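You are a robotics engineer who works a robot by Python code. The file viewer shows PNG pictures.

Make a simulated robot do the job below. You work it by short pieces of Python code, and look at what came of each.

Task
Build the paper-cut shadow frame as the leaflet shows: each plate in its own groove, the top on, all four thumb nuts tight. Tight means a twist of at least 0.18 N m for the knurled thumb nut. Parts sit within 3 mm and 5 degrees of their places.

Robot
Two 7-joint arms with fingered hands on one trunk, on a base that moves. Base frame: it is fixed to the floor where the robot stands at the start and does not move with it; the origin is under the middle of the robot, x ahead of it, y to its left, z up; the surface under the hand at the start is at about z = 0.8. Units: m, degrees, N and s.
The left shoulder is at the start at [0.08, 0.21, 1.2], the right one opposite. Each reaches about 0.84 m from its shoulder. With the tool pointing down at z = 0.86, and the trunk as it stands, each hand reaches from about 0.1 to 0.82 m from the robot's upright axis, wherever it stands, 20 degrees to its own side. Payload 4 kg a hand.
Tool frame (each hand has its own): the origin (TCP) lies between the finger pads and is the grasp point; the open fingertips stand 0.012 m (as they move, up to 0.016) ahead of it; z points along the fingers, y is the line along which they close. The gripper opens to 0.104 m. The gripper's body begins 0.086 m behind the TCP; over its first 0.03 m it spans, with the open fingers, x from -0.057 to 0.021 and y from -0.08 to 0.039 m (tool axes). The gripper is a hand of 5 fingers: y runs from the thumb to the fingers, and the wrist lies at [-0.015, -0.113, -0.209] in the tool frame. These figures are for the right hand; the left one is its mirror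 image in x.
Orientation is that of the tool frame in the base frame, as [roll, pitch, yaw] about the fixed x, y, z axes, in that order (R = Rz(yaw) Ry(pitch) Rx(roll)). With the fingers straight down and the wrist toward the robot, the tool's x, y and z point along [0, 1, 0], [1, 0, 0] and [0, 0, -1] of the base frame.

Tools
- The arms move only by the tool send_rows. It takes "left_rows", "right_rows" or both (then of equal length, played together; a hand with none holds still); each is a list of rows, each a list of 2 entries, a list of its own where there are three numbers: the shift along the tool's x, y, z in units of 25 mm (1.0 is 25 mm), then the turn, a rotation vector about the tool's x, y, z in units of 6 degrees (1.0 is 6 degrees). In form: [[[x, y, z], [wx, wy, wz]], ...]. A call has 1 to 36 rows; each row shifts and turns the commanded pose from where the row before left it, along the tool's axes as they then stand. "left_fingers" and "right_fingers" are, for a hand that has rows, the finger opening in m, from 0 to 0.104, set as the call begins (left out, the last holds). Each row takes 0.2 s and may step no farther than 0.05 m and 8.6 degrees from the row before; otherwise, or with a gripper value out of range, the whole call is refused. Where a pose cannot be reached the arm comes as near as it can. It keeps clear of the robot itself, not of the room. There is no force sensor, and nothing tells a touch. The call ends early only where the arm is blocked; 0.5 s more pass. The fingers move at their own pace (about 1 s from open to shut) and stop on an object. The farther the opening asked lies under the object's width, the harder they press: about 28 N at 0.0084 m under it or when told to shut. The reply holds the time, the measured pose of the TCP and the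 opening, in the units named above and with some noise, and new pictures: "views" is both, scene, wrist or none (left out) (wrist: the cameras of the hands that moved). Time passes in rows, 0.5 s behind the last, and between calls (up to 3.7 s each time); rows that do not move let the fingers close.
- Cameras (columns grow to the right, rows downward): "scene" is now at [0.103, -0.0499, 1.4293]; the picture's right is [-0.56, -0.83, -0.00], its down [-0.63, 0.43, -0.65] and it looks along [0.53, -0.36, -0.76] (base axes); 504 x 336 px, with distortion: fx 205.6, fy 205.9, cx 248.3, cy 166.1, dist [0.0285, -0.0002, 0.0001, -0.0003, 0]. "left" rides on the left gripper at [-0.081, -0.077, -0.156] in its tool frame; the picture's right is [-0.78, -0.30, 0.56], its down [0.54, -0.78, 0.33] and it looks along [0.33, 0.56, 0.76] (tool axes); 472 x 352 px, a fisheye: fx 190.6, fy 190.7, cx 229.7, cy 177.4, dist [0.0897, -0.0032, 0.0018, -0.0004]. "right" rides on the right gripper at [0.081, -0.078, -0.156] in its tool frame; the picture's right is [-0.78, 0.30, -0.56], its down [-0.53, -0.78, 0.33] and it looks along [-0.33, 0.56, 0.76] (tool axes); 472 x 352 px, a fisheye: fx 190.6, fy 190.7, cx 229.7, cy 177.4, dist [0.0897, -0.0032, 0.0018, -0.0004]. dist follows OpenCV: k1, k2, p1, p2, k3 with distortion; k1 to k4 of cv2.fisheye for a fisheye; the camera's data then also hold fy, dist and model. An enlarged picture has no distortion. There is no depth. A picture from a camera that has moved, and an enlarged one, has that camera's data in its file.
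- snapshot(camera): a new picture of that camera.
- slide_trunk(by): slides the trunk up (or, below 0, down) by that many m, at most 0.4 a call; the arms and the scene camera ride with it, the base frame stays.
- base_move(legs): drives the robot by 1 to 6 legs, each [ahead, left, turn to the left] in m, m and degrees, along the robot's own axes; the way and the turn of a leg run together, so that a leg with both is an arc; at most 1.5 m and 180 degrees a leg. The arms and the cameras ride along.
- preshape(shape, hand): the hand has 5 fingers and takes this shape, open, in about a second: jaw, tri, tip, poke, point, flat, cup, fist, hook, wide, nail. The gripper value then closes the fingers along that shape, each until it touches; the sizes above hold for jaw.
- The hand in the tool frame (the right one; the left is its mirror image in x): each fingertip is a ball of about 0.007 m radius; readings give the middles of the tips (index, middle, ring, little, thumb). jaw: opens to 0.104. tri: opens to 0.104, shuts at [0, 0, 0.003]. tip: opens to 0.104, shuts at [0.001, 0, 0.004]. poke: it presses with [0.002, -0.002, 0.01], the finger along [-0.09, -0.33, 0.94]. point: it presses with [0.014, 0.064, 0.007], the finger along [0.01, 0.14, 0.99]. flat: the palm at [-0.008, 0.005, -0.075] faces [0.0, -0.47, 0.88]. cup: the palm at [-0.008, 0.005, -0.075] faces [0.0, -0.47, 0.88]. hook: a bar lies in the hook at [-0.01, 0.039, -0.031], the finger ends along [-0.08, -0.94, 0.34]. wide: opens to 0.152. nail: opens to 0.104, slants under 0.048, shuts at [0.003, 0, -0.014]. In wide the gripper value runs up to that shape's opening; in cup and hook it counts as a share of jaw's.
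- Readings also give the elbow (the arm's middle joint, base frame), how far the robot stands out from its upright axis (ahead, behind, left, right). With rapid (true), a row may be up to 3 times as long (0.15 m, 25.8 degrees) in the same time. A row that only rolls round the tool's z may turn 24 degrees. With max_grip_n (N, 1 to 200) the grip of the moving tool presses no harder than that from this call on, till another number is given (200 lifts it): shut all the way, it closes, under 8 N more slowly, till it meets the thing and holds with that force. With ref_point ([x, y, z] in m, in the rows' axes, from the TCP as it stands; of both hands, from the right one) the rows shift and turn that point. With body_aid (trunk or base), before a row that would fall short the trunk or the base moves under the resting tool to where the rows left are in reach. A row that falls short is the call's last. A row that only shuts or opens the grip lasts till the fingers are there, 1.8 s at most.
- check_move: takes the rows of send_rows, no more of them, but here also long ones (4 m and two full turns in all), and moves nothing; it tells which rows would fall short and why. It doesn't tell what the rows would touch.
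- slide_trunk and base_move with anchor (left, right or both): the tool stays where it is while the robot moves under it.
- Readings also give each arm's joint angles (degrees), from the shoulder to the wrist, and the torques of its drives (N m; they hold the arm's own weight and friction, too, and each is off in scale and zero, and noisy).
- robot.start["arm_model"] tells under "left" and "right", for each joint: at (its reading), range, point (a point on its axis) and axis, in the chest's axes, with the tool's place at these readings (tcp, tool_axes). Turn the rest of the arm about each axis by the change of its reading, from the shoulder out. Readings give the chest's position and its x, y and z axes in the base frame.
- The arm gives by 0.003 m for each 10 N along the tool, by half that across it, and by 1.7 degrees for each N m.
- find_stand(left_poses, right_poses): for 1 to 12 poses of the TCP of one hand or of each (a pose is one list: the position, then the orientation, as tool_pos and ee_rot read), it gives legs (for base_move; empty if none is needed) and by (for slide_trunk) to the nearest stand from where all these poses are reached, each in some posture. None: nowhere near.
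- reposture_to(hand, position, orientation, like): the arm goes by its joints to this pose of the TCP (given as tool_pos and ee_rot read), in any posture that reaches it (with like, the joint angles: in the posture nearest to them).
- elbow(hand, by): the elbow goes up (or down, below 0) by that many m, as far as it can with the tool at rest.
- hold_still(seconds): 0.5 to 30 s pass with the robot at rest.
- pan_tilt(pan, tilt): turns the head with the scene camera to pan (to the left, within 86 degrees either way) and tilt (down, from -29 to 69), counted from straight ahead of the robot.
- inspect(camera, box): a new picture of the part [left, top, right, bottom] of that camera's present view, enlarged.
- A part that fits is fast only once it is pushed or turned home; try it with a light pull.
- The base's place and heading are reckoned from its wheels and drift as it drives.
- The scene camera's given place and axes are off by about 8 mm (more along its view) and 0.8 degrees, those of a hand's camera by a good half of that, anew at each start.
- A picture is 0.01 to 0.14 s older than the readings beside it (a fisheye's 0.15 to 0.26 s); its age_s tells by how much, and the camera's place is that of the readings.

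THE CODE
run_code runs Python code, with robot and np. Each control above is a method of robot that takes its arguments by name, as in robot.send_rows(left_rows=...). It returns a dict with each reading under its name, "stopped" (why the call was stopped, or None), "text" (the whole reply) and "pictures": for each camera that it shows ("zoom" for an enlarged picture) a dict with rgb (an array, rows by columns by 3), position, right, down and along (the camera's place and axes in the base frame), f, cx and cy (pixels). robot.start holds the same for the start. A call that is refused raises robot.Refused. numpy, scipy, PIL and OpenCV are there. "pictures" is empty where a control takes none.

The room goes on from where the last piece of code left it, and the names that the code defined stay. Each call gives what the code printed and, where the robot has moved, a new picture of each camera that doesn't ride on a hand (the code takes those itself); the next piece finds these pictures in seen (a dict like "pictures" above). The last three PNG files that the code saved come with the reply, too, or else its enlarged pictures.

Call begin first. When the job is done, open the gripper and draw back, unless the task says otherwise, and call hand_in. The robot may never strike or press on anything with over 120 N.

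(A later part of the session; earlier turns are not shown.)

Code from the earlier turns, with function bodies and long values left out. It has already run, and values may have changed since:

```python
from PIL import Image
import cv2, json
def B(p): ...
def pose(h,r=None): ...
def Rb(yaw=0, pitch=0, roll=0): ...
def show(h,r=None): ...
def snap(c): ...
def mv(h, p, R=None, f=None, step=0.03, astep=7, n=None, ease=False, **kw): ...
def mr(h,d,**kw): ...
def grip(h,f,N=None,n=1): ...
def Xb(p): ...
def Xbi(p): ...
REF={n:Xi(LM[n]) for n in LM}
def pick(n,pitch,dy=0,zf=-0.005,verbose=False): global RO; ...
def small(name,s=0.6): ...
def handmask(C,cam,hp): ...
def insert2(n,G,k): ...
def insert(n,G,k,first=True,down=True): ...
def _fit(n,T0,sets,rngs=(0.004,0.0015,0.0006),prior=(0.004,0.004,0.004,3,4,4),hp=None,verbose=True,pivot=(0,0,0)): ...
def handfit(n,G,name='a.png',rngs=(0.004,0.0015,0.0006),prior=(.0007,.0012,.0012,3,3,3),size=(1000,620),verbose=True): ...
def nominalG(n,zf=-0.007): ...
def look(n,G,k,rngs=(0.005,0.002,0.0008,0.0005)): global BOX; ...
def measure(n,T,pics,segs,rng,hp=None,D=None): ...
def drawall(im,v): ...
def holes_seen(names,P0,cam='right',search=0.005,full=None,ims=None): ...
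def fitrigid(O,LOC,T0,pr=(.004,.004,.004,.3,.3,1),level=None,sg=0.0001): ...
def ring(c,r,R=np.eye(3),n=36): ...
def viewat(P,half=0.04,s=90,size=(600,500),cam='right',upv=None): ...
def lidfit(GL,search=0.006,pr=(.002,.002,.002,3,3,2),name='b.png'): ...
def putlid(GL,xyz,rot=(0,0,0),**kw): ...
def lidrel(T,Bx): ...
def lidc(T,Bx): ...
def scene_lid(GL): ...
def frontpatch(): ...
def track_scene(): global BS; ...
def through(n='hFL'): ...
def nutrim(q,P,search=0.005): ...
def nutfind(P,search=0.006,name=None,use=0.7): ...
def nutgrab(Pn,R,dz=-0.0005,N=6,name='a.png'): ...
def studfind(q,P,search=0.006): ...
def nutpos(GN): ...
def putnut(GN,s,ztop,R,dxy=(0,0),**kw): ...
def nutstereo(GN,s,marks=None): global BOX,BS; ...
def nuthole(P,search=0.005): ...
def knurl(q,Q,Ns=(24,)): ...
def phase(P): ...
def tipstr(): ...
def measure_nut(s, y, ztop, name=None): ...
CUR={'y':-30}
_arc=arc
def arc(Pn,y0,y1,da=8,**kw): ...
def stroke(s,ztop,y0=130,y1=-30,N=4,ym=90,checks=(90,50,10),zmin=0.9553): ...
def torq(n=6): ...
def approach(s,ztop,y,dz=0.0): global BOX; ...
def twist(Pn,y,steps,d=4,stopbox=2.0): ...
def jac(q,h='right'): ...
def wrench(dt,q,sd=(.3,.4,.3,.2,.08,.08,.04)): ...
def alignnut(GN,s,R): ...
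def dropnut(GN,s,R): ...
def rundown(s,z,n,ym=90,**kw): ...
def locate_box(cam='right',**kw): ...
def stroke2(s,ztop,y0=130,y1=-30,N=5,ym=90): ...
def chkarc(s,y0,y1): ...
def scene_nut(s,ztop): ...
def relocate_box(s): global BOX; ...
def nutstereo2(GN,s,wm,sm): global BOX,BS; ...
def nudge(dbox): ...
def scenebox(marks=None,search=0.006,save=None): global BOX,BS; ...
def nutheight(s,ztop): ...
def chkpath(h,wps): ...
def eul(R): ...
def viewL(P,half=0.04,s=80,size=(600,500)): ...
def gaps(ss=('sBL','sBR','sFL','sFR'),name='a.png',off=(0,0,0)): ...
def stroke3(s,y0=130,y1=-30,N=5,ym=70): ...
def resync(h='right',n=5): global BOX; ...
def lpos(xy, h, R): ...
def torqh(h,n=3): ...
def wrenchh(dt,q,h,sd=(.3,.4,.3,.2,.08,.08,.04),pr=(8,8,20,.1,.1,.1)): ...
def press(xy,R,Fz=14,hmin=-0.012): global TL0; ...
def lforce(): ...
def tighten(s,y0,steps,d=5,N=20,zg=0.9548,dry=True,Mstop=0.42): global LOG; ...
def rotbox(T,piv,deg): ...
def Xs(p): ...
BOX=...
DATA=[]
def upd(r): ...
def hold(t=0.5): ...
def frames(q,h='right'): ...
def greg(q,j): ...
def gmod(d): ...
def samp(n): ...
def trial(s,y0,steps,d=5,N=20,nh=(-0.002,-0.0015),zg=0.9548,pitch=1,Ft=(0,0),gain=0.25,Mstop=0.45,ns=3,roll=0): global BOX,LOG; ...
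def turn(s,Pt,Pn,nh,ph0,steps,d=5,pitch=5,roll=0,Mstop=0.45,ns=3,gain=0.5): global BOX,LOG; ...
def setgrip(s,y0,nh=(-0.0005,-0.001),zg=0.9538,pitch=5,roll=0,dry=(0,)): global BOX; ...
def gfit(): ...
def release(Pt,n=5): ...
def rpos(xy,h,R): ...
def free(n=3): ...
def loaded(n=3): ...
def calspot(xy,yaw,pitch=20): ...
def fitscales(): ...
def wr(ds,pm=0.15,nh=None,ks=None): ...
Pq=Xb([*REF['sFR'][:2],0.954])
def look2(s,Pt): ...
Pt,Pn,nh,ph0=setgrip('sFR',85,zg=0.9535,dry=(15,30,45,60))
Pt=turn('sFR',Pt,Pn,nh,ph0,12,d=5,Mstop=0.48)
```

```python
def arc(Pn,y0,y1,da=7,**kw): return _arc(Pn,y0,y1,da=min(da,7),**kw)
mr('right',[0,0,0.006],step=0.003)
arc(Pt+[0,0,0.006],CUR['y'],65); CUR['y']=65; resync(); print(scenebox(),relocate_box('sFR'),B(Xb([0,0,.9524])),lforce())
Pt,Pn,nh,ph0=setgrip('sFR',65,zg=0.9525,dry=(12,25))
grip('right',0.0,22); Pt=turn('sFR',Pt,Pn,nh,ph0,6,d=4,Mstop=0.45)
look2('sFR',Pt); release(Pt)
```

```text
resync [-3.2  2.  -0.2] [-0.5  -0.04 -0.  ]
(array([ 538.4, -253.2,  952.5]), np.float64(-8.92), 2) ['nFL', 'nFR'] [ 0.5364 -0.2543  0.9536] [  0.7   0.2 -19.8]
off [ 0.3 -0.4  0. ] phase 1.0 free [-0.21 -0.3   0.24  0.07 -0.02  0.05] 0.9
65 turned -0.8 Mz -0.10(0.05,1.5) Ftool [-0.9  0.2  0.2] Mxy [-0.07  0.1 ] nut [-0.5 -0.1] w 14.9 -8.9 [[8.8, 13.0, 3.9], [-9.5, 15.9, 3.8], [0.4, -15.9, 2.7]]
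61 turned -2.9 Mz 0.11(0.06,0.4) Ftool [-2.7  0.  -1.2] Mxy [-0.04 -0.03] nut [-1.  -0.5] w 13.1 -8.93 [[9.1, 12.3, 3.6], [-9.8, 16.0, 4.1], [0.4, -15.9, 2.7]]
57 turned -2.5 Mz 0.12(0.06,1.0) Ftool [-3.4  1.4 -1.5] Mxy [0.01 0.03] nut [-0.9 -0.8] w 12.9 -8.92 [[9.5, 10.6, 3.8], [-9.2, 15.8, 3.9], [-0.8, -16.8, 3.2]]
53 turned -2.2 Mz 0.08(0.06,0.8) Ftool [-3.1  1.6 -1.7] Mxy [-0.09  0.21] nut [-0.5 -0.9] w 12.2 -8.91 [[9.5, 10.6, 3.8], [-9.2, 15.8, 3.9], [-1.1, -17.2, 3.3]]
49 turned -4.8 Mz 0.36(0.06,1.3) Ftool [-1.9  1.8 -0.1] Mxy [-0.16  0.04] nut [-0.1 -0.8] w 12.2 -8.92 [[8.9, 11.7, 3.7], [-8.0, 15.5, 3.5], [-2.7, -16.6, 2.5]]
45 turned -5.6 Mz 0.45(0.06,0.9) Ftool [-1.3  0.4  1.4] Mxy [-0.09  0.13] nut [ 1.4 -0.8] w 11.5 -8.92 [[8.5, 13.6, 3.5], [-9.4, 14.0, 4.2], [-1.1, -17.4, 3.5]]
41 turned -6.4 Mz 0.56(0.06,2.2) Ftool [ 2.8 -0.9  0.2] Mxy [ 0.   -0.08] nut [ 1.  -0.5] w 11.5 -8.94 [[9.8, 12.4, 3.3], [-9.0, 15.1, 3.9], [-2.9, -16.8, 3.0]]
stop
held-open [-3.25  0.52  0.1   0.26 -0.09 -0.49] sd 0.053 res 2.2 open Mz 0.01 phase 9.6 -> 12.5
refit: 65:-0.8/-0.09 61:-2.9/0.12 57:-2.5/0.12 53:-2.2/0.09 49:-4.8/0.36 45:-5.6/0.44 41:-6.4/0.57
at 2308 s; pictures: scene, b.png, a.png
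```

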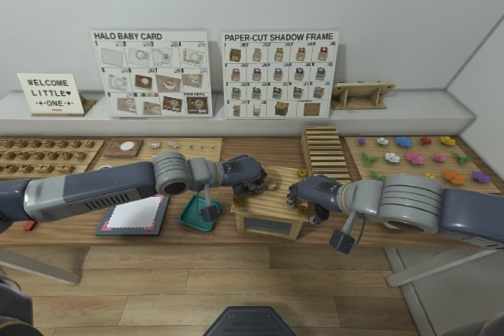

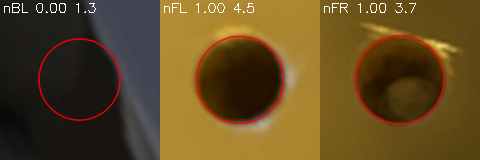

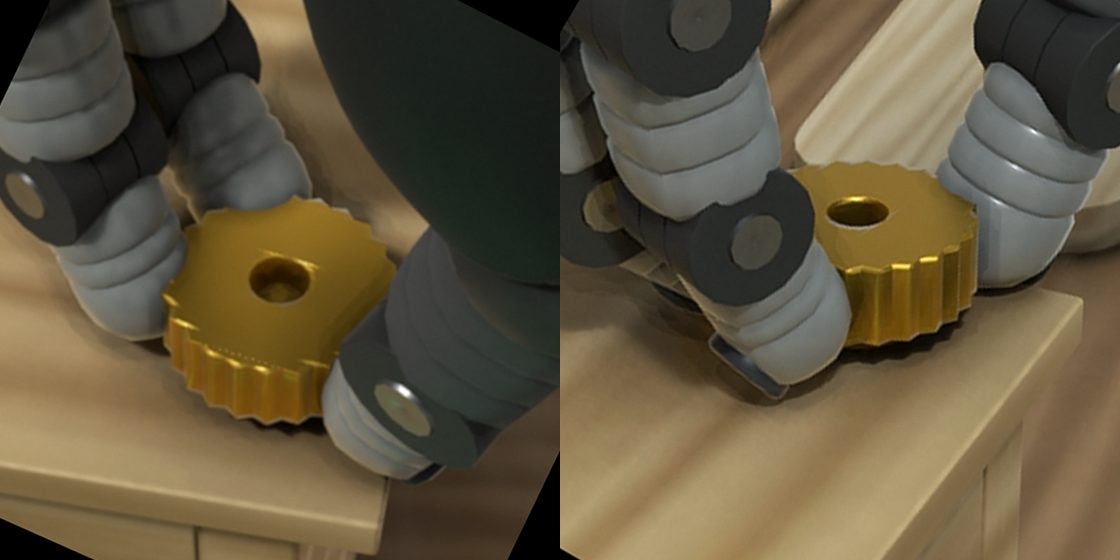

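```python
mr('right',[0,0,0.012],step=0.004); mv('right',Xb([-0.03,-0.10,1.01]),Rb(75,1),step=0.015); CUR['y']=75
mr('left',[0,0,0.02],step=0.004); mr('left',[0,0,0.03],step=0.01); resync('left',3); print(scenebox())
RP=Rb(-28,20); xy=(-0.036,0.028)
chkpath('left',[(B(lpos(xy,0.04,RP)),RP),(B(lpos(xy,-0.011,RP)),RP)])
R2=Rb(-100,22); chkpath('left',[(B(lpos((0.043,0.042),0.04,R2)),R2),(B(lpos((0.043,0.042),-0.011,R2)),R2)])
```

```text
resync [-1.3  0.6 -0.1] [ 0.09  0.5  -0.4 ]
(array([ 538.4, -253.2,  952.6]), np.float64(-8.98), 2)
4 every row is in reach
left fingertips at the last pose, as now bent (base frame): [[0.371, -0.402, 0.939], [0.368, -0.378, 0.985], [0.377, -0.364, 0.991], [0.384, -0.353, 0.996], [0.358, -0.39, 0.98]]
4 every row is in reach
left fingertips at the last pose, as now bent (base frame): [[0.453, -0.43, 0.938], [0.475, -0.418, 0.983], [0.492, -0.423, 0.989], [0.504, -0.426, 0.994], [0.461, -0.413, 0.978]]
at 2315 s; pictures: scene, 6409_zoom.png, 6410_zoom.png, 6411_zoom.png
```

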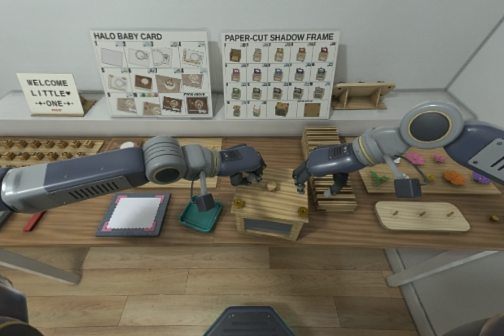

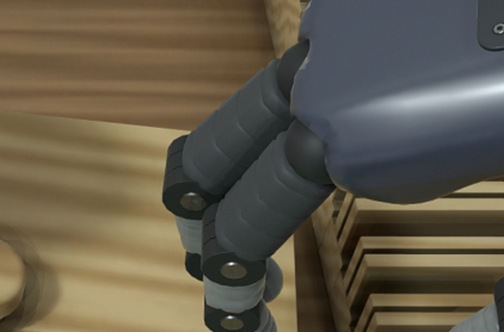

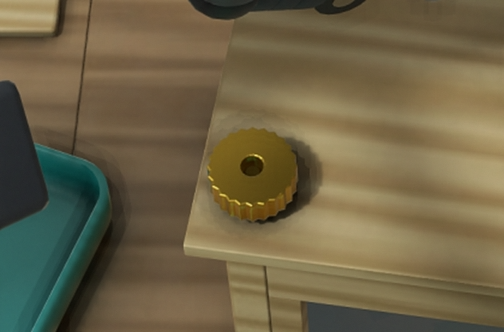

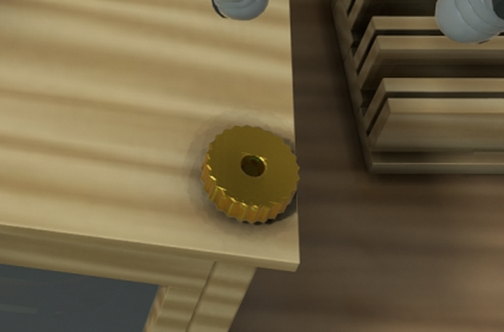

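```python
mv('left',lpos(xy,0.04,RP),RP,step=0.015); mv('left',lpos(xy,0.012,RP),RP,step=0.008); hold(); show('left')
hP=press(xy,RP,Fz=18,hmin=-0.014)
Pq=Xb([*REF['sBL'][:2],0.954]); chkpath('right',[(B(Xb([0.065,-0.06,1.01])),Rb(90,1)),(B(Pq+[0,0,0.05]),Rb(90,1))]+[(B(Pq),Rb(y,5)) for y in (115,100,85,70,55,45)])
im,v=viewat(Xs([0,0.0,0.97]),0.18,130,(800,640),'scene'); i2,v=viewat(Xs([-0.04,0.04,0.97]),0.08,150,(640,640)); Image.fromarray(np.hstack([im,i2])).save('a.png')
```

```text
left t=2318 bench [ 0.4988 -0.2174  0.9653] roll,pitch,yaw [ -0.   19.8 -28.4] w 0.0 q [27.4, 63.9, -96.0, 127.7, 12.1, -80.7, 69.9] elb [0.413 0.166 1.056] stop None
 h 1 F [-0.5  0.9  0. ] z read 1.4 tip [-2.8 -0.6  3. ]
 h -1 F [-1.5  2.1 -0.4] z read 2.4 tip [-1.7  1.3  3.6]
 h -3 F [ 0.3  1.  -5.3] z read 2.7 tip [-1.7  1.3  3.6]
 h -5 F [ 0.2  1.  -9.2] z read 4.5 tip [-1.7  1.3  3.6]
!! off [-1.  -0.4  6.8] 0.7 None
 h -7 F [ -1.    1.7 -12.1] z read 6.7 tip [-1.3  2.7  2.9]
!! off [ 1.1 -2.5  7.2] 0.7 None
 h -9 F [ -0.3   1.3 -15.6] z read 8.5 tip [-1.6 -0.2  2.4]
!! off [-0.6 -0.8 10.3] 0.9 None
 h -11 F [  0.5   2.2 -18. ] z read 10.3 tip [-1.4  1.3  2.6]
11 every row is in reach
right fingertips at the last pose, as now bent (base frame): [[0.507, -0.394, 0.953], [0.514, -0.41, 0.953], [0.482, -0.439, 1.009], [0.485, -0.449, 1.016], [0.457, -0.422, 0.95]]
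at 2332 s; pictures: scene, a.png
```

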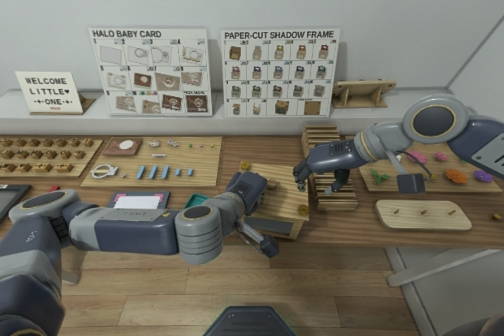

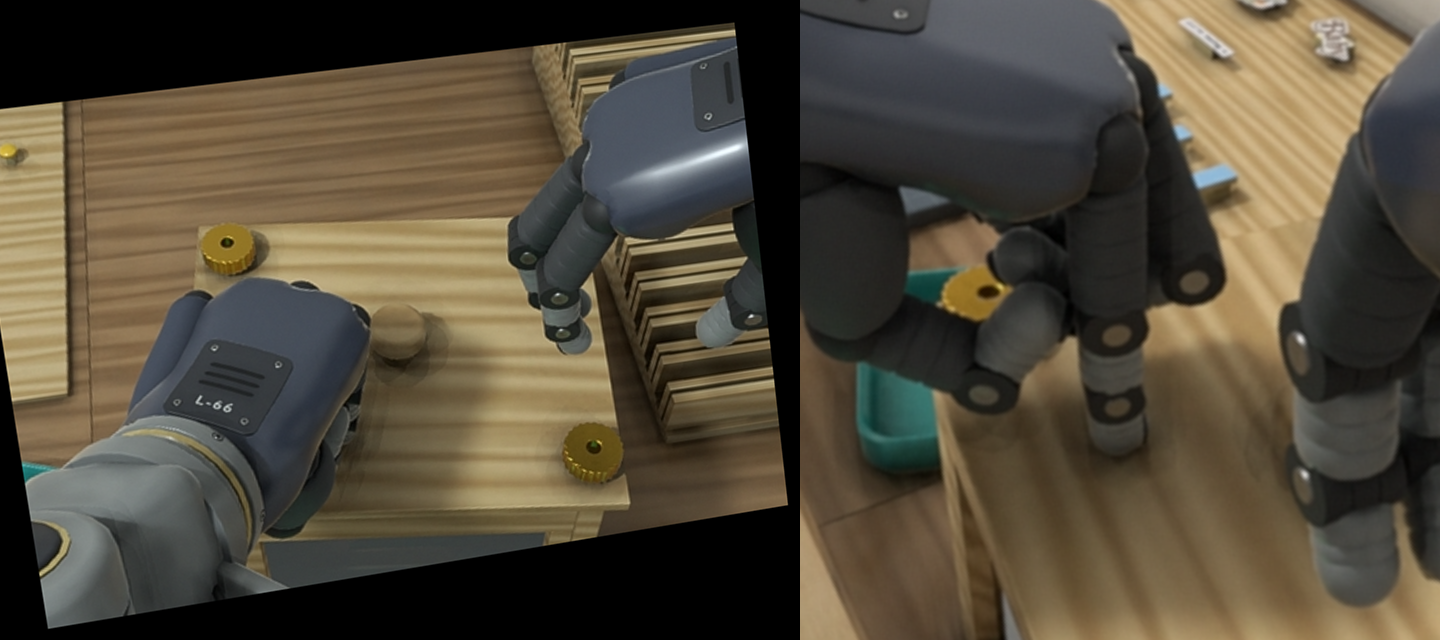

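```python
mv('right',Xb([0.068,-0.07,1.01]),Rb(95,1),step=0.015); mv('right',Xb([0.064,0.082,1.0]),Rb(95,1),step=0.015); CUR['y']=95; resync()
REF['nBL'][2]=0.9552
P=approach('sBL',0.9552,95,dz=0.003); print(relocate_box('sBL'),B(Xb([0,0,.9524])),scenebox(),lforce())
im,v=viewat(Xs([0,0.03,1.0]),0.2,150,(800,640),'scene'); p=snap('right'); i2=cv2.resize(p['rgb'],(858,640)); Image.fromarray(np.hstack([im,i2])).save('a.png')
```

```text
resync [1.3 0.7 1.1] [-0.26  0.17 -0.2 ]
 approach: marks 0 nut off [ 0.4 -0.3  0. ] rim 13.11
['nBL'] [ 0.5364 -0.2538  0.9547] (array([ 538.4, -253.1,  952.6]), np.float64(-8.95), 3) [ -1.3   4.1 -16.6]
at 2346 s; pictures: scene, b.png, a.png
```

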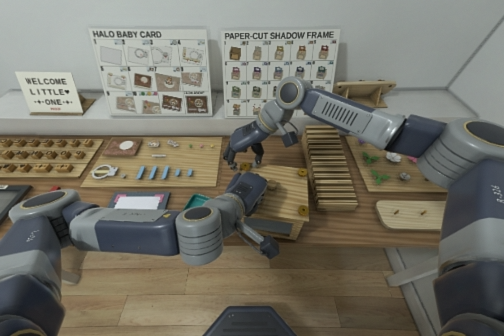

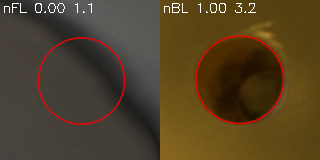

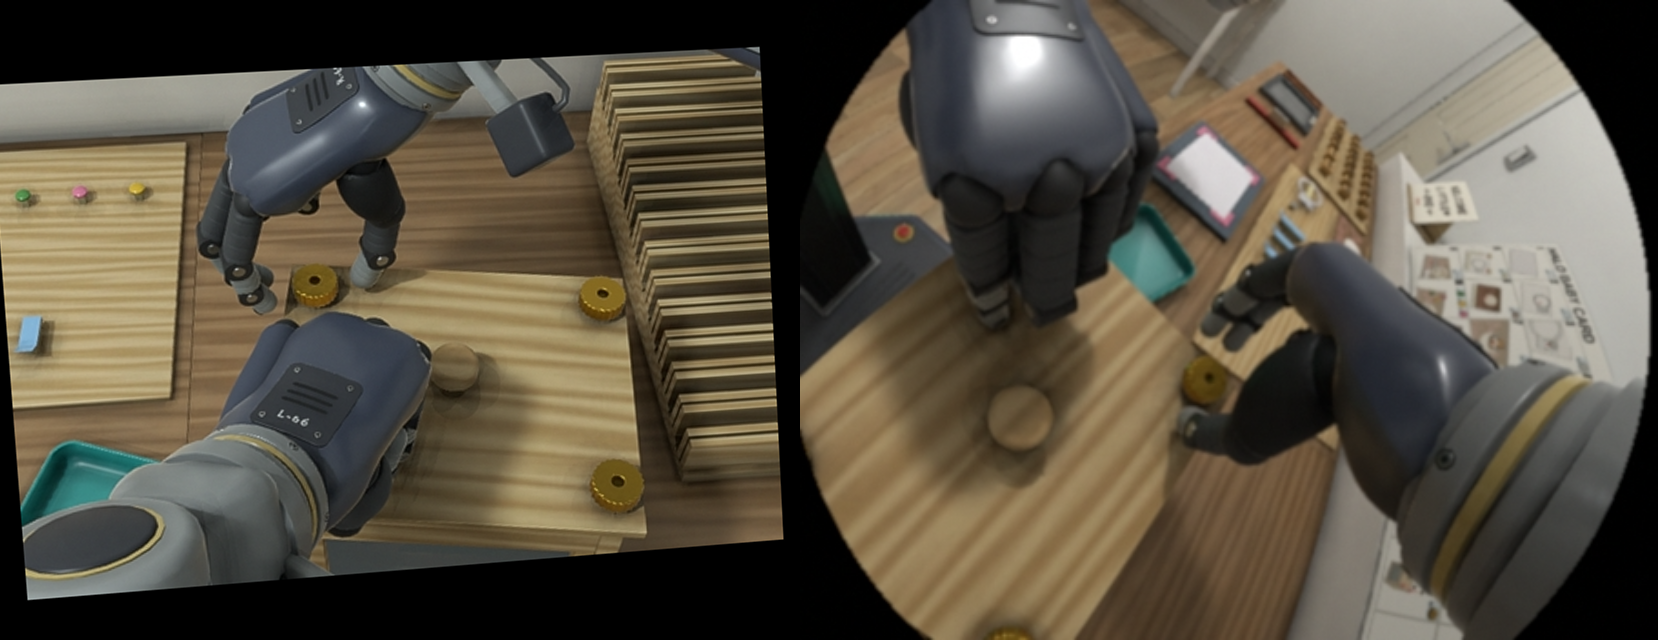

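```python
BOX=(BOX[0]+[0,0,0.9532-Xb([0,0,.9524])[2]],BOX[1])
Pt,Pn,nh,ph0=setgrip('sBL',112,zg=0.953,dry=(15,30,45,60))
grip('right',0.0,20); Pt=turn('sBL',Pt,Pn,nh,ph0,10,d=6,Mstop=0.48,ns=2)
look2('sBL',Pt); release(Pt)
```

```text
off [1.3 2.1 0. ] phase 4.4 free [ 3.19 -2.49 -5.43  0.15  0.17  0.15] 6.4
112 turned 2.2 Mz -0.15(0.07,5.2) Ftool [-0.7  3.   6. ] Mxy [-0.07  0.15] nut [1.5 2.1] w 14.2 -8.94 [[10.8, 16.2, 4.2], [-8.7, 17.7, 4.9], [-0.1, -14.5, 4.0]]
106 turned 1.4 Mz -0.14(0.07,4.0) Ftool [-3.   2.3  6.6] Mxy [-0.07  0.3 ] nut [0.5 2. ] w 13.5 -8.97 [[9.6, 16.3, 3.9], [-9.5, 18.8, 3.8], [-1.7, -14.0, 3.1]]
stop
held-open [-0.13  3.49  0.58 -0.13  0.02 -0.08] sd 0.054 res 3.3 open Mz 0.14 phase 5.9 -> 6.6
refit: 112:2.2/-0.19 106:1.4/-0.17
at 2376 s; pictures: scene, a.png
```

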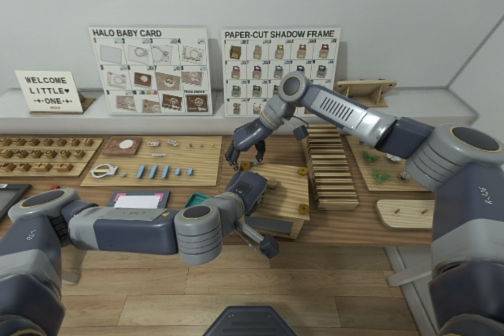

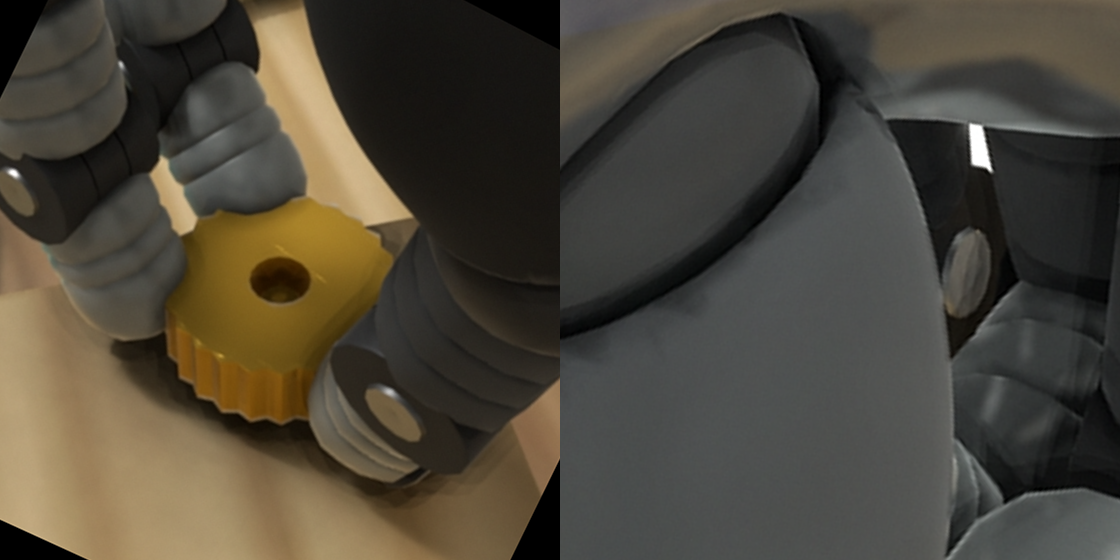

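```python
for d in DATA:
    if d['time']>2346: d['bad']=True
gfit()
def setgrip(s,y0,nh=(-0.0005,-0.001),zg=0.9535,pitch=5,roll=0,dry=(0,),touch=True):
    global BOX
    nh=np.array([*nh,0]); Pt=Xb([*REF[s][:2],0.955])
    arc(Pt+[0,0,0.008],CUR['y'],y0,f=0.042); CUR['y']=y0; hold(); hold()
    ph0,amp,Q,q=phase(Pt); off=Q-Pt; assert np.linalg.norm(off)<0.006,off
    BOX=(BOX[0]+off,BOX[1]); Pt=Pt+off; Pn=Pt+[0,0,zg-0.955]; R=Rb(y0,pitch,roll)
    for dy in tuple(dry)+(0,):
        Rd=Rb(y0-dy,pitch,roll); mv('right',Pn+[0,0,0.008]-Rd@nh,Rd,step=0.002,astep=4); samp(2)
    gfit(); fz=[]
    for h in (0.004,0.002,0.001,0):
        mv('right',Pn+[0,0,h]-R@nh,R,step=0.002); ds=samp(1); ds[0]['bad']=True; f=wr(ds)[0][2]; fz.append(round(f,1))
        if f<-1.6:
            dz=h+0.0003-f*0.0003; Pn=Pn+[0,0,dz]; Pt=Pt+[0,0,dz]; BOX=(BOX[0]+[0,0,dz],BOX[1]); print('touch, up %.1f'%(dz*1000)); break
    mv('right',Pn-R@nh,R,step=0.002); hold(); ph0,amp,Q,q=phase(Pt); e=Q-Pt
    if np.linalg.norm(e)>0.0005: Pt=Pt+e; Pn=Pn+e; BOX=(BOX[0]+e,BOX[1]); mv('right',Pn-R@nh,R,step=0.002)
    ds=samp(2)
    for d in ds: d['bad']=True
    w0,sd,res=wr(ds); print('off',np.round(B(off)*1000,1),'fz',fz,'phase %.1f'%ph0,'free',np.round(w0,2),round(res,1),'z',round(pose('right')[0][2],4))
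    return Pt,Pn,nh,ph0
def release(Pt,n=4):
    ds=samp(n); p1=phase(Pt)[0]; grip('right',0.042,n=3); hold(); DATA[-1]['bad']=True; p2=phase(Pt)[0]; mr('right',[0,0,0.005],step=0.003); op=samp(4); gfit(); w,sd,res=wr(ds); w2=wr(op)[0]
    print('held-open',np.round(w-w2,2),'sd %.3f res %.1f'%(sd,res),'open Mz %.2f'%w2[5],'phase %.1f -> %.1f'%(p1,p2))
    print('refit:',' '.join('%d:%.1f/%.2f'%(y,tot,-wr(d_)[0][5]) for y,tot,_,d_ in LOG))
mr('right',[0,0,0.008],step=0.003); resync(); print(relocate_box('sBL'),B(Xb([0,0,.9524])),scenebox())
Pt,Pn,nh,ph0=setgrip('sBL',112,zg=0.953,dry=(20,40,60))
grip('right',0.0,20); Pt=turn('sBL',Pt,Pn,nh,ph0,10,d=6,Mstop=0.48,ns=2)
im,v=viewat(Pt,0.03,70,(560,560)); i2,v=viewat(Xs([0.06,0.082,0.955]),0.04,56,(560,560),'scene'); Image.fromarray(np.hstack([im,i2])).save('a.png'); release(Pt)
```

```text
resync [ 1.4 -2.8 -0.5] [-0.1   0.01 -0.2 ]
['nBL'] [ 0.5383 -0.2545  0.953 ] (array([ 538.4, -253. ,  952.6]), np.float64(-8.96), 3)
touch, up 5.5
off [0.5 0.1 0. ] fz [np.float64(-4.0)] phase 6.7 free [ 0.3  -0.22 -0.38 -0.    0.06  0.08] 0.8 z 0.9582
112 turned -1.1 Mz -0.07(0.07,2.5) Ftool [-3.9 -1.1 -0.6] Mxy [-0.01  0.08] nut [-1.9 -1.4] w 14.0 -8.97 [[8.9, 10.0, 3.8], [-9.3, 15.7, 4.7], [0.9, -14.9, 2.0]]
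106 turned -6.2 Mz 0.05(0.07,2.2) Ftool [-4.6 -0.6  0.1] Mxy [ 0.03 -0.01] nut [-1.8 -1.5] w 13.0 -8.96 [[8.9, 8.0, 4.4], [-9.3, 15.7, 4.7], [0.9, -14.9, 2.0]]
100 turned -11.5 Mz 0.09(0.07,2.0) Ftool [-4.6 -0.4  0.1] Mxy [ 0.04 -0.05] nut [-1.8 -1.3] w 12.9 -9.0 [[8.9, 8.0, 4.4], [-9.3, 15.7, 4.7], [1.3, -14.8, 3.4]]
94 turned -16.5 Mz 0.04(0.07,0.8) Ftool [-5.4 -1.4 -0.3] Mxy [0.08 0.04] nut [-1.7 -1.1] w 12.8 -9.0 [[9.5, 9.7, 4.3], [-8.4, 16.8, 4.5], [-0.3, -15.1, 2.2]]
88 turned -21.2 Mz 0.02(0.07,1.2) Ftool [-5.5 -0.9 -1.4] Mxy [0.04 0.09] nut [-2. -1.] w 12.3 -8.99 [[9.5, 9.7, 4.3], [-8.4, 16.8, 4.5], [-1.6, -15.0, 2.7]]
82 turned -28.7 Mz 0.14(0.06,0.6) Ftool [-3.5 -2.1 -0.9] Mxy [ 0.02 -0.12] nut [-1.7 -1.2] w 12.9 -9.01 [[9.5, 9.7, 4.3], [-8.4, 16.8, 4.5], [0.4, -15.9, 2.9]]
76 turned -34.8 Mz 0.10(0.07,0.8) Ftool [-5.6 -3.9 -1.4] Mxy [ 0.06 -0.02] nut [-1.5 -0.7] w 12.8 -9.0 [[9.5, 9.7, 4.3], [-8.4, 16.8, 4.5], [0.4, -15.9, 2.9]]
70 turned -40.5 Mz 0.16(0.07,1.6) Ftool [-4.9 -3.8 -1.4] Mxy [-0.05 -0.13] nut [-1.4 -0.7] w 13.1 -8.99 [[9.3, 10.7, 3.9], [-9.1, 17.1, 3.5], [1.4, -13.6, 2.3]]
stop
held-open [ 4.49 -4.82  0.93 -0.09 -0.01 -0.09] sd 0.060 res 0.4 open Mz -0.01 phase 7.7 -> 5.0
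refit: 112:-1.1/-0.07 106:-6.2/0.04 100:-11.5/0.09 94:-16.5/0.04 88:-21.2/0.01 82:-28.7/0.14 76:-34.8/0.11 70:-40.5/0.16
at 2422 s; pictures: scene, b.png, a.png
```

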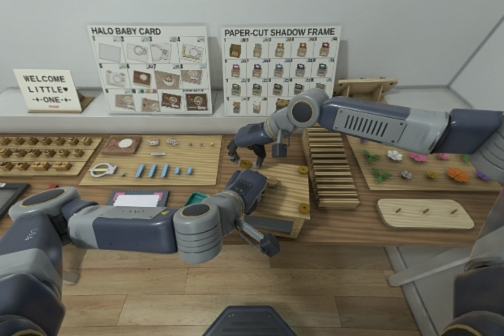

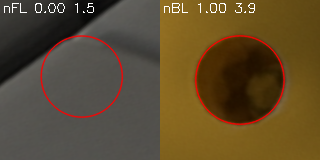

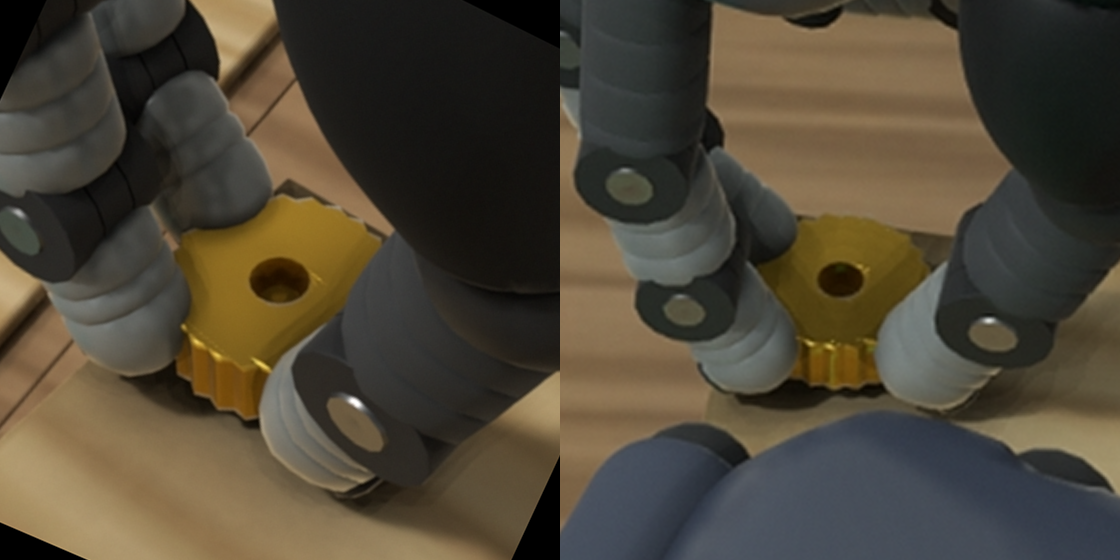

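```python
def setz(z=0.953):
    global BOX
    BOX=(BOX[0]+[0,0,z-Xb([0,0,.9524])[2]],BOX[1])
def look3(s,Pt):
    im,v=viewat(Pt,0.03,70,(560,560)); i2,v=viewat(Xs([*REF[s][:2],0.955]),0.04,56,(560,560),'scene'); Image.fromarray(np.hstack([im,i2])).save('a.png')
resync(); setz(); Pq=Xb([*REF['sBL'][:2],0.955]); Q=phase(Pq)[2]; BOX=(BOX[0]+Q-Pq,BOX[1]); print(np.round(B(Q-Pq)*1000,1),B(Xb([0,0,.9524])),scenebox(),lforce())
Pt,Pn,nh,ph0=setgrip('sBL',105,zg=0.954,pitch=0,dry=(25,50))
grip('right',0.0,20); Pt=turn('sBL',Pt,Pn,nh,ph0,9,d=6,pitch=0,Mstop=0.48,ns=2)
look3('sBL',Pt); release(Pt)
```

```text
resync [ 0.4  0.3 -0.1] [-0.28 -0.01  0.2 ]
[1.3 4.6 0. ] [ 0.5389 -0.2529  0.953 ] (array([ 538.6, -253. ,  952.6]), np.float64(-9.0), 3) [  2.7   0.2 -15.6]
off [ 0.6 -1.1  0. ] fz [np.float64(0.3), np.float64(0.2), np.float64(0.1), np.float64(-1.4)] phase 5.5 free [ 1.42  0.15 -2.57 -0.05  0.27  0.17] 1.7 z 0.9553
105 turned -0.1 Mz 0.12(0.06,2.8) Ftool [0.8 2.  3.2] Mxy [-0.16 -0.2 ] nut [0.6 0.8] w 18.3 -9.03 [[7.7, 15.7, 3.2], [-8.3, 15.8, 4.3], [0.6, -15.4, 3.5]]
99 turned -2.8 Mz -0.01(0.06,1.4) Ftool [-1.2  0.7  1. ] Mxy [0.05 0.09] nut [0.8 0.2] w 17.4 -9.04 [[7.5, 14.8, 3.9], [-8.3, 15.8, 4.3], [-0.7, -16.6, 3.5]]
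93 turned -9.8 Mz 0.11(0.06,0.8) Ftool [2.2 0.5 1. ] Mxy [-0.07 -0.11] nut [0.4 0.4] w 17.6 -9.02 [[9.2, 14.5, 2.8], [-8.9, 15.9, 4.5], [1.3, -15.4, 2.5]]
87 turned -17.8 Mz -0.04(0.06,0.8) Ftool [-0.4  1.1  2.4] Mxy [0.01 0.14] nut [0.7 0.5] w 17.7 -9.0 [[8.4, 15.2, 2.8], [-9.0, 15.2, 4.2], [1.3, -15.4, 2.5]]
81 turned -20.2 Mz 0.18(0.05,4.0) Ftool [1.4 0.2 3.7] Mxy [-0.02 -0.19] nut [0.6 0.3] w 17.6 -8.99 [[8.4, 15.2, 2.8], [-7.2, 16.1, 3.2], [0.8, -16.1, 3.0]]
75 turned -17.2 Mz 0.05(0.05,0.4) Ftool [-1.4 -0.3  0.6] Mxy [-0.08 -0.02] nut [1.1 0.7] w 18.0 -9.0 [[9.3, 16.3, 3.4], [-10.4, 15.2, 3.6], [1.8, -16.5, 2.0]]
69 turned -19.8 Mz 0.05(0.05,3.0) Ftool [-3.5  2.1  2.8] Mxy [-0.03 -0.03] nut [1.  0.2] w 17.1 -9.01 [[8.9, 15.0, 3.5], [-9.3, 15.1, 3.9], [1.2, -17.8, 2.8]]
63 turned -23.1 Mz 0.19(0.05,1.7) Ftool [-2.6  2.3  3.2] Mxy [-0.15 -0.15] nut [ 0.7 -0. ] w 17.2 -9.01 [[8.6, 14.3, 3.0], [-9.3, 15.1, 3.9], [-0.2, -16.8, 3.6]]
57 turned -31.2 Mz 0.05(0.05,1.4) Ftool [-2.6  2.4  0.5] Mxy [-0.03 -0.03] nut [1. 0.] w 17.2 -8.99 [[9.1, 14.2, 3.3], [-9.3, 15.1, 3.9], [0.8, -17.1, 2.3]]
51 turned -36.9 Mz 0.15(0.06,0.6) Ftool [-3.7  4.1  1. ] Mxy [-0.04 -0.09] nut [ 1.1 -0.2] w 17.6 -9.01 [[8.7, 14.5, 2.1], [-9.3, 15.1, 3.9], [0.8, -17.1, 2.3]]
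held-open [ 5.32  0.87 -0.98 -0.01 -0.14 -0.11] sd 0.046 res 0.8 open Mz -0.01 phase 13.7 -> 14.0
refit: 105:-0.1/0.12 99:-2.8/-0.01 93:-9.8/0.11 87:-17.8/-0.04 81:-20.2/0.18 75:-17.2/0.05 69:-19.8/0.05 63:-23.1/0.19 57:-31.2/0.05 51:-36.9/0.15
at 2473 s; pictures: scene, a.png
```

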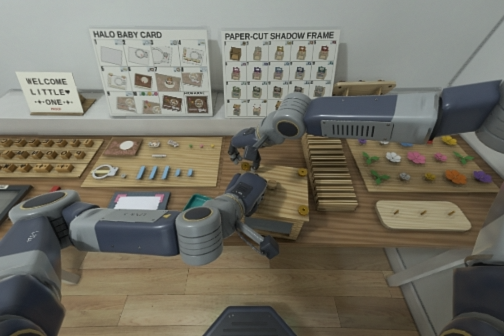

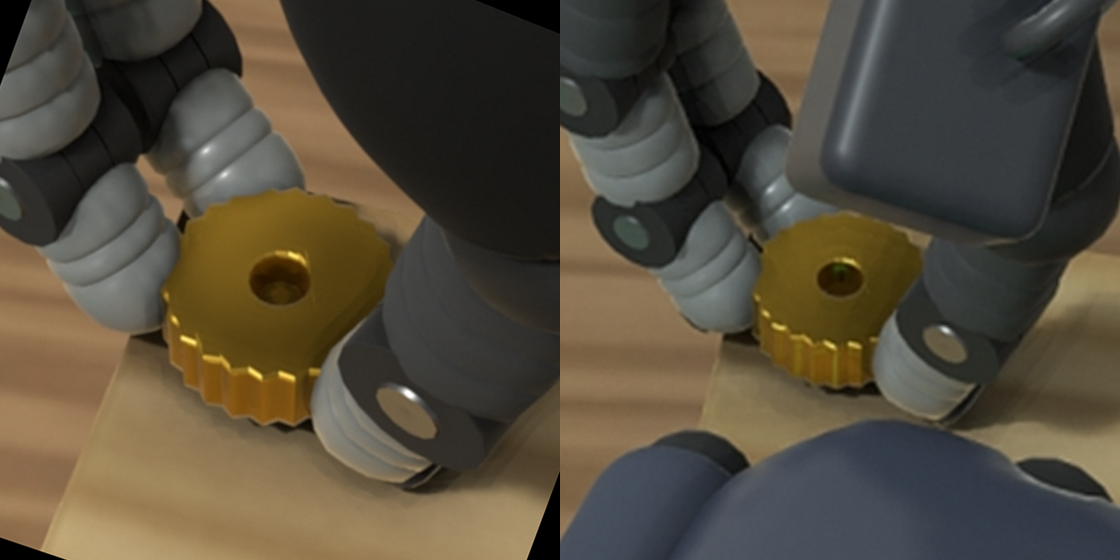

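```python
print(scenebox(),lforce())
Pt,Pn,nh,ph0=setgrip('sBL',100,zg=0.9546,pitch=0,dry=(40,))
grip('right',0.0,22); Pt=turn('sBL',Pt,Pn,nh,ph0,11,d=5,pitch=0,Mstop=0.48,ns=3)
look3('sBL',Pt); release(Pt)
```

```text
(array([ 538.7, -253. ,  952.6]), np.float64(-9.02), 3) [  0.3   1.7 -14.1]
off [-1.1 -1.2  0. ] fz [np.float64(0.2), np.float64(0.2), np.float64(0.1), np.float64(-0.3)] phase 13.7 free [ 0.12  0.16 -0.02 -0.02  0.01 -0.  ] 1.3 z 0.9565
100 turned 1.8 Mz -0.02(0.05,1.6) Ftool [-0.9 -1.9 -0.7] Mxy [0.06 0.02] nut [-1.2 -0.7] w 15.9 -9.03 [[9.7, 12.4, 2.9], [-8.9, 15.2, 4.7], [0.2, -17.4, 2.1]]
95 turned -0.8 Mz 0.05(0.05,0.8) Ftool [-1.7 -2.2 -2.2] Mxy [0.09 0.02] nut [-1.7 -0.6] w 15.6 -9.07 [[9.7, 12.4, 2.9], [-8.9, 15.2, 4.7], [-1.0, -16.6, 2.2]]
90 turned -6.8 Mz 0.04(0.05,0.6) Ftool [-1.7 -3.4 -0.7] Mxy [0.09 0.07] nut [-0.8 -0.6] w 15.4 -9.04 [[8.7, 11.9, 4.0], [-6.6, 14.4, 3.8], [0.4, -17.1, 1.6]]
85 turned -12.0 Mz 0.06(0.05,0.6) Ftool [-1.2 -4.6 -2.6] Mxy [0.1  0.01] nut [-0.7 -0.6] w 15.3 -9.06 [[8.9, 13.1, 4.3], [-6.6, 14.4, 3.8], [0.4, -17.1, 1.6]]
80 turned -9.8 Mz 0.01(0.05,0.3) Ftool [-3.1 -1.8 -0.1] Mxy [0.06 0.03] nut [-2.5  0.4] w 14.2 -9.03 [[10.8, 12.2, 3.1], [-10.9, 15.1, 4.0], [1.1, -15.1, 2.1]]
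75 turned -14.0 Mz 0.00(0.06,1.3) Ftool [-7.5  0.8  0.5] Mxy [0.18 0.06] nut [-2.7  0. ] w 15.0 -9.03 [[9.1, 12.1, 3.6], [-9.3, 14.1, 3.8], [0.1, -15.9, 1.9]]
!! off [-5.6  2.5  0.3] 0.8 None
70 turned -13.1 Mz 0.11(0.06,0.4) Ftool [-9.4  0.  -1.4] Mxy [ 0.06 -0.04] nut [-3.2 -0.1] w 15.5 -9.06 [[9.1, 12.1, 3.6], [-10.1, 15.6, 3.5], [-1.3, -16.1, 2.7]]
stop
held-open [ 9.32 -3.01  1.51 -0.21  0.05 -0.04] sd 0.058 res 1.0 open Mz -0.05 phase 0.7 -> 1.1
refit: 100:1.8/-0.02 95:-0.8/0.05 90:-6.8/0.04 85:-12.0/0.06 80:-9.8/0.01 75:-14.0/0.00 70:-13.1/0.11
at 2515 s; pictures: scene, a.png
```

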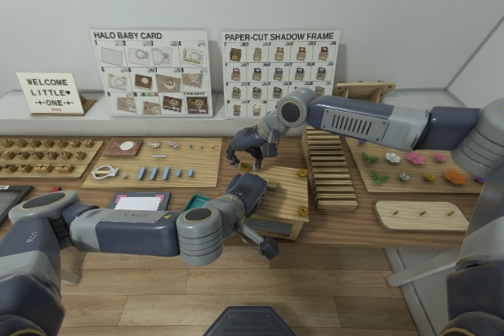

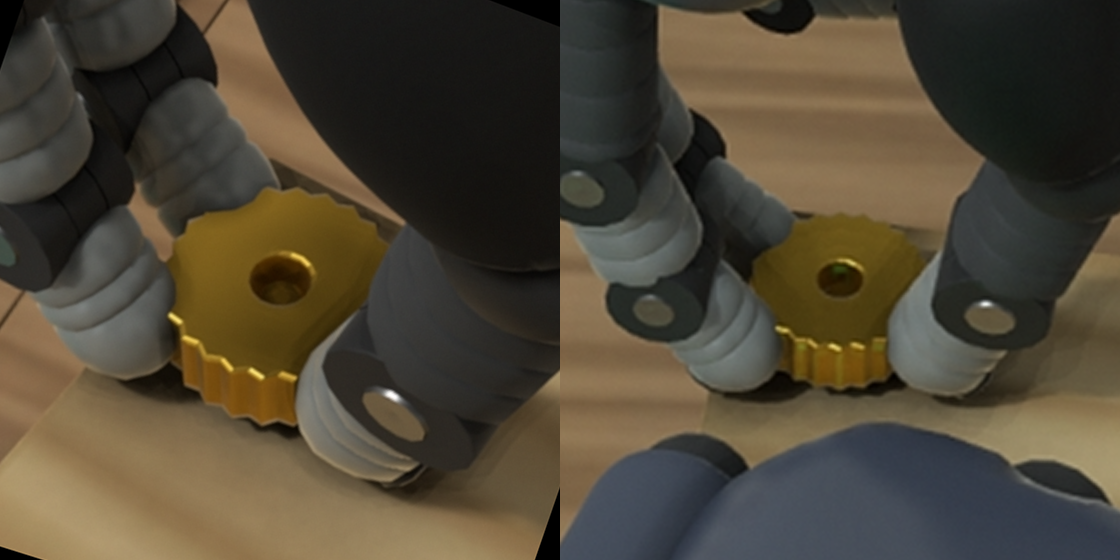

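```python
resync(); setz(); print(scenebox(),lforce())
Pt,Pn,nh,ph0=setgrip('sBL',75,nh=(0.0005,-0.0005),zg=0.9542,pitch=0,dry=(30,))
grip('right',0.0,22); Pt=turn('sBL',Pt,Pn,nh,ph0,8,d=4,pitch=0,Mstop=0.48,ns=3,gain=0)
look3('sBL',Pt); release(Pt)
```

```text
resync [-3.3  0.4  1.3] [-0.36  0.34  0.  ]
(array([ 538.8, -253.1,  952.4]), np.float64(-9.09), 3) [  0.1   0.9 -14.6]
touch, up 1.4
off [-3.6  1.4  0. ] fz [np.float64(0.4), np.float64(0.1), np.float64(-0.1), np.float64(-3.6)] phase 1.0 free [ 0.31  0.16 -0.33  0.01  0.06  0.01] 0.4 z 0.9555
75 turned 2.3 Mz -0.02(0.05,0.4) Ftool [-1.9  1.3 -0.5] Mxy [0.03 0.03] nut [-0.5 -0.9] w 14.8 -9.1 [[8.8, 12.6, 4.3], [-8.8, 14.3, 4.6], [0.9, -16.9, 3.6]]
71 turned 1.6 Mz 0.06(0.05,1.0) Ftool [-1.2  0.4 -2.6] Mxy [ 0.1  -0.06] nut [-0.5 -0.8] w 14.0 -9.09 [[9.4, 12.3, 4.0], [-7.2, 14.6, 4.3], [0.4, -16.7, 2.4]]
67 turned -2.0 Mz 0.03(0.05,0.7) Ftool [-2.7  1.4 -0.1] Mxy [0.02 0.  ] nut [-0.8 -0.8] w 14.5 -9.11 [[7.9, 12.8, 3.9], [-7.2, 14.6, 4.3], [0.4, -16.7, 2.4]]
63 turned -10.9 Mz 0.06(0.05,0.9) Ftool [-2.3 -0.7 -2.6] Mxy [ 0.03 -0.09] nut [-1.  -0.8] w 14.0 -9.08 [[7.5, 12.8, 3.0], [-8.6, 14.6, 4.2], [2.1, -16.2, 2.2]]
59 turned -10.6 Mz -0.01(0.05,0.3) Ftool [-3.9 -0.2 -0.4] Mxy [0.01 0.01] nut [-2.1 -0.1] w 14.6 -9.08 [[7.5, 12.8, 3.0], [-9.6, 15.0, 3.4], [0.0, -15.8, 3.2]]
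55 turned -11.0 Mz 0.08(0.05,0.3) Ftool [-4.5  1.3 -0.6] Mxy [ 0.03 -0.06] nut [-3.  -0.1] w 14.6 -9.1 [[8.3, 11.4, 3.7], [-10.5, 16.5, 4.3], [-1.8, -16.7, 2.9]]
51 turned -12.5 Mz 0.06(0.05,1.2) Ftool [-3.1 -0.7 -1.5] Mxy [-0.02 -0.06] nut [-1.9 -0.2] w 14.5 -9.1 [[8.3, 12.1, 2.7], [-7.0, 16.8, 4.0], [-1.1, -15.9, 2.8]]
47 turned -17.7 Mz 0.13(0.05,0.8) Ftool [-3.1 -2.  -1.2] Mxy [-0.01 -0.04] nut [-1.5 -0.3] w 14.5 -9.12 [[8.3, 12.1, 2.7], [-7.0, 16.8, 4.0], [-0.3, -16.5, 2.4]]
43 turned -16.0 Mz 0.26(0.04,1.6) Ftool [-2.1 -3.4 -2. ] Mxy [-0.13 -0.31] nut [-1.3 -0.5] w 15.1 -9.11 [[7.7, 13.9, 3.0], [-10.4, 14.9, 4.2], [1.5, -16.2, 2.3]]
held-open [ 0.38 -4.32  2.19 -0.04 -0.11 -0.06] sd 0.042 res 0.5 open Mz -0.02 phase 3.6 -> 12.1
refit: 75:2.3/-0.02 71:1.6/0.06 67:-2.0/0.03 63:-10.9/0.06 59:-10.6/-0.01 55:-11.0/0.08 51:-12.5/0.07 47:-17.7/0.13 43:-16.0/0.26
at 2562 s; pictures: scene, a.png
```

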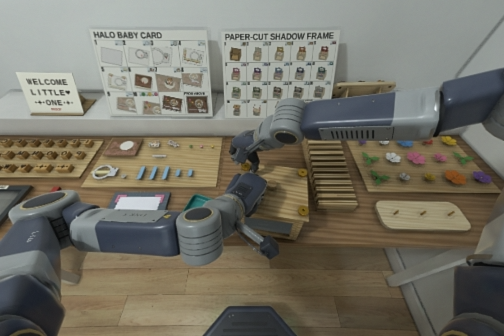

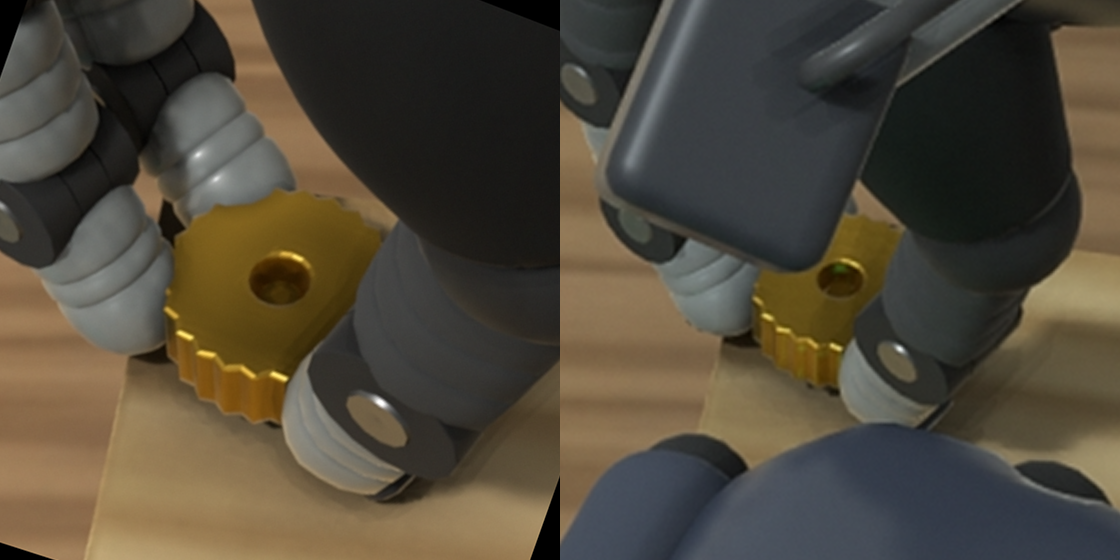

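```python
print(scenebox(),lforce())
Pt,Pn,nh,ph0=setgrip('sBL',80,nh=(0.001,-0.0005),zg=0.9545,pitch=0,dry=())
grip('right',0.0,20); Pt=turn('sBL',Pt,Pn,nh,ph0,8,d=5,pitch=0,Mstop=0.48,ns=3,gain=0)
look3('sBL',Pt); release(Pt)
```

```text
(array([ 538.9, -253.1,  952.5]), np.float64(-9.14), 3) [  0.5   1.  -14.9]
off [ 0.2 -0.3  0. ] fz [np.float64(-0.1), np.float64(0.1), np.float64(0.0), np.float64(0.6)] phase 12.2 free [ 0.18  0.33 -0.3  -0.05  0.02  0.02] 0.6 z 0.9553
80 turned -0.2 Mz 0.09(0.05,0.9) Ftool [ 2.1 -0.6  1.2] Mxy [-0.08 -0.15] nut [ 1.6 -1.3] w 16.1 -9.12 [[9.5, 14.7, 3.6], [-8.9, 13.5, 3.6], [0.1, -17.1, 2.8]]
75 turned -4.5 Mz 0.16(0.05,1.6) Ftool [2.3 0.3 1. ] Mxy [-0.09 -0.17] nut [ 0.7 -0.8] w 15.6 -9.11 [[7.7, 13.8, 3.6], [-10.2, 12.4, 4.3], [-0.9, -16.7, 2.8]]
70 turned -10.4 Mz 0.06(0.05,0.3) Ftool [0.8 2.7 1.3] Mxy [-0.04 -0.04] nut [ 0.6 -1. ] w 15.2 -9.14 [[7.7, 13.8, 3.6], [-10.2, 12.4, 4.3], [-1.3, -16.8, 2.9]]
65 turned -11.5 Mz 0.11(0.05,2.1) Ftool [ 2.8  1.3 -0.8] Mxy [-0.06 -0.15] nut [ 0.8 -1.2] w 15.6 -9.12 [[8.5, 12.8, 3.0], [-9.4, 14.1, 3.2], [-1.3, -16.8, 2.3]]
60 turned -16.8 Mz -0.04(0.05,0.6) Ftool [ 0.1  0.7 -1.8] Mxy [0.08 0.09] nut [ 1.5 -1.4] w 15.0 -9.11 [[8.8, 15.4, 4.3], [-9.0, 13.9, 3.8], [0.5, -17.8, 2.7]]
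55 turned -18.5 Mz 0.09(0.05,1.4) Ftool [ 1.4 -1.  -2.8] Mxy [-0.08 -0.05] nut [ 1.7 -1.6] w 16.1 -9.11 [[8.2, 15.1, 2.1], [-8.2, 14.1, 4.6], [-0.8, -17.3, 3.0]]
50 turned -21.4 Mz 0.05(0.05,0.8) Ftool [ 2.5  1.3 -0.4] Mxy [0. 0.] nut [ 1.9 -1.6] w 15.6 -9.11 [[7.9, 14.6, 2.9], [-8.0, 13.1, 4.2], [-0.6, -17.7, 2.6]]
45 turned -18.3 Mz 0.13(0.05,0.5) Ftool [ 2.9  2.  -1.1] Mxy [-0.07 -0.11] nut [ 2.  -1.2] w 15.5 -9.08 [[8.6, 15.4, 3.2], [-9.3, 12.8, 4.2], [-0.6, -16.9, 3.0]]
40 turned -18.4 Mz 0.04(0.04,0.9) Ftool [ 2.8  0.2 -2.3] Mxy [ 0.01 -0.02] nut [ 1.5 -1.2] w 15.4 -9.11 [[8.6, 15.4, 3.2], [-9.3, 12.8, 4.2], [-0.4, -17.2, 4.0]]
held-open [-1.89  2.42  2.23  0.04 -0.02 -0.06] sd 0.039 res 1.0 open Mz -0.02 phase 8.8 -> 9.7
refit: 80:-0.2/0.10 75:-4.5/0.16 70:-10.4/0.06 65:-11.5/0.12 60:-16.8/-0.04 55:-18.5/0.09 50:-21.4/0.06 45:-18.3/0.13 40:-18.4/0.04
at 2605 s; pictures: scene, a.png
```

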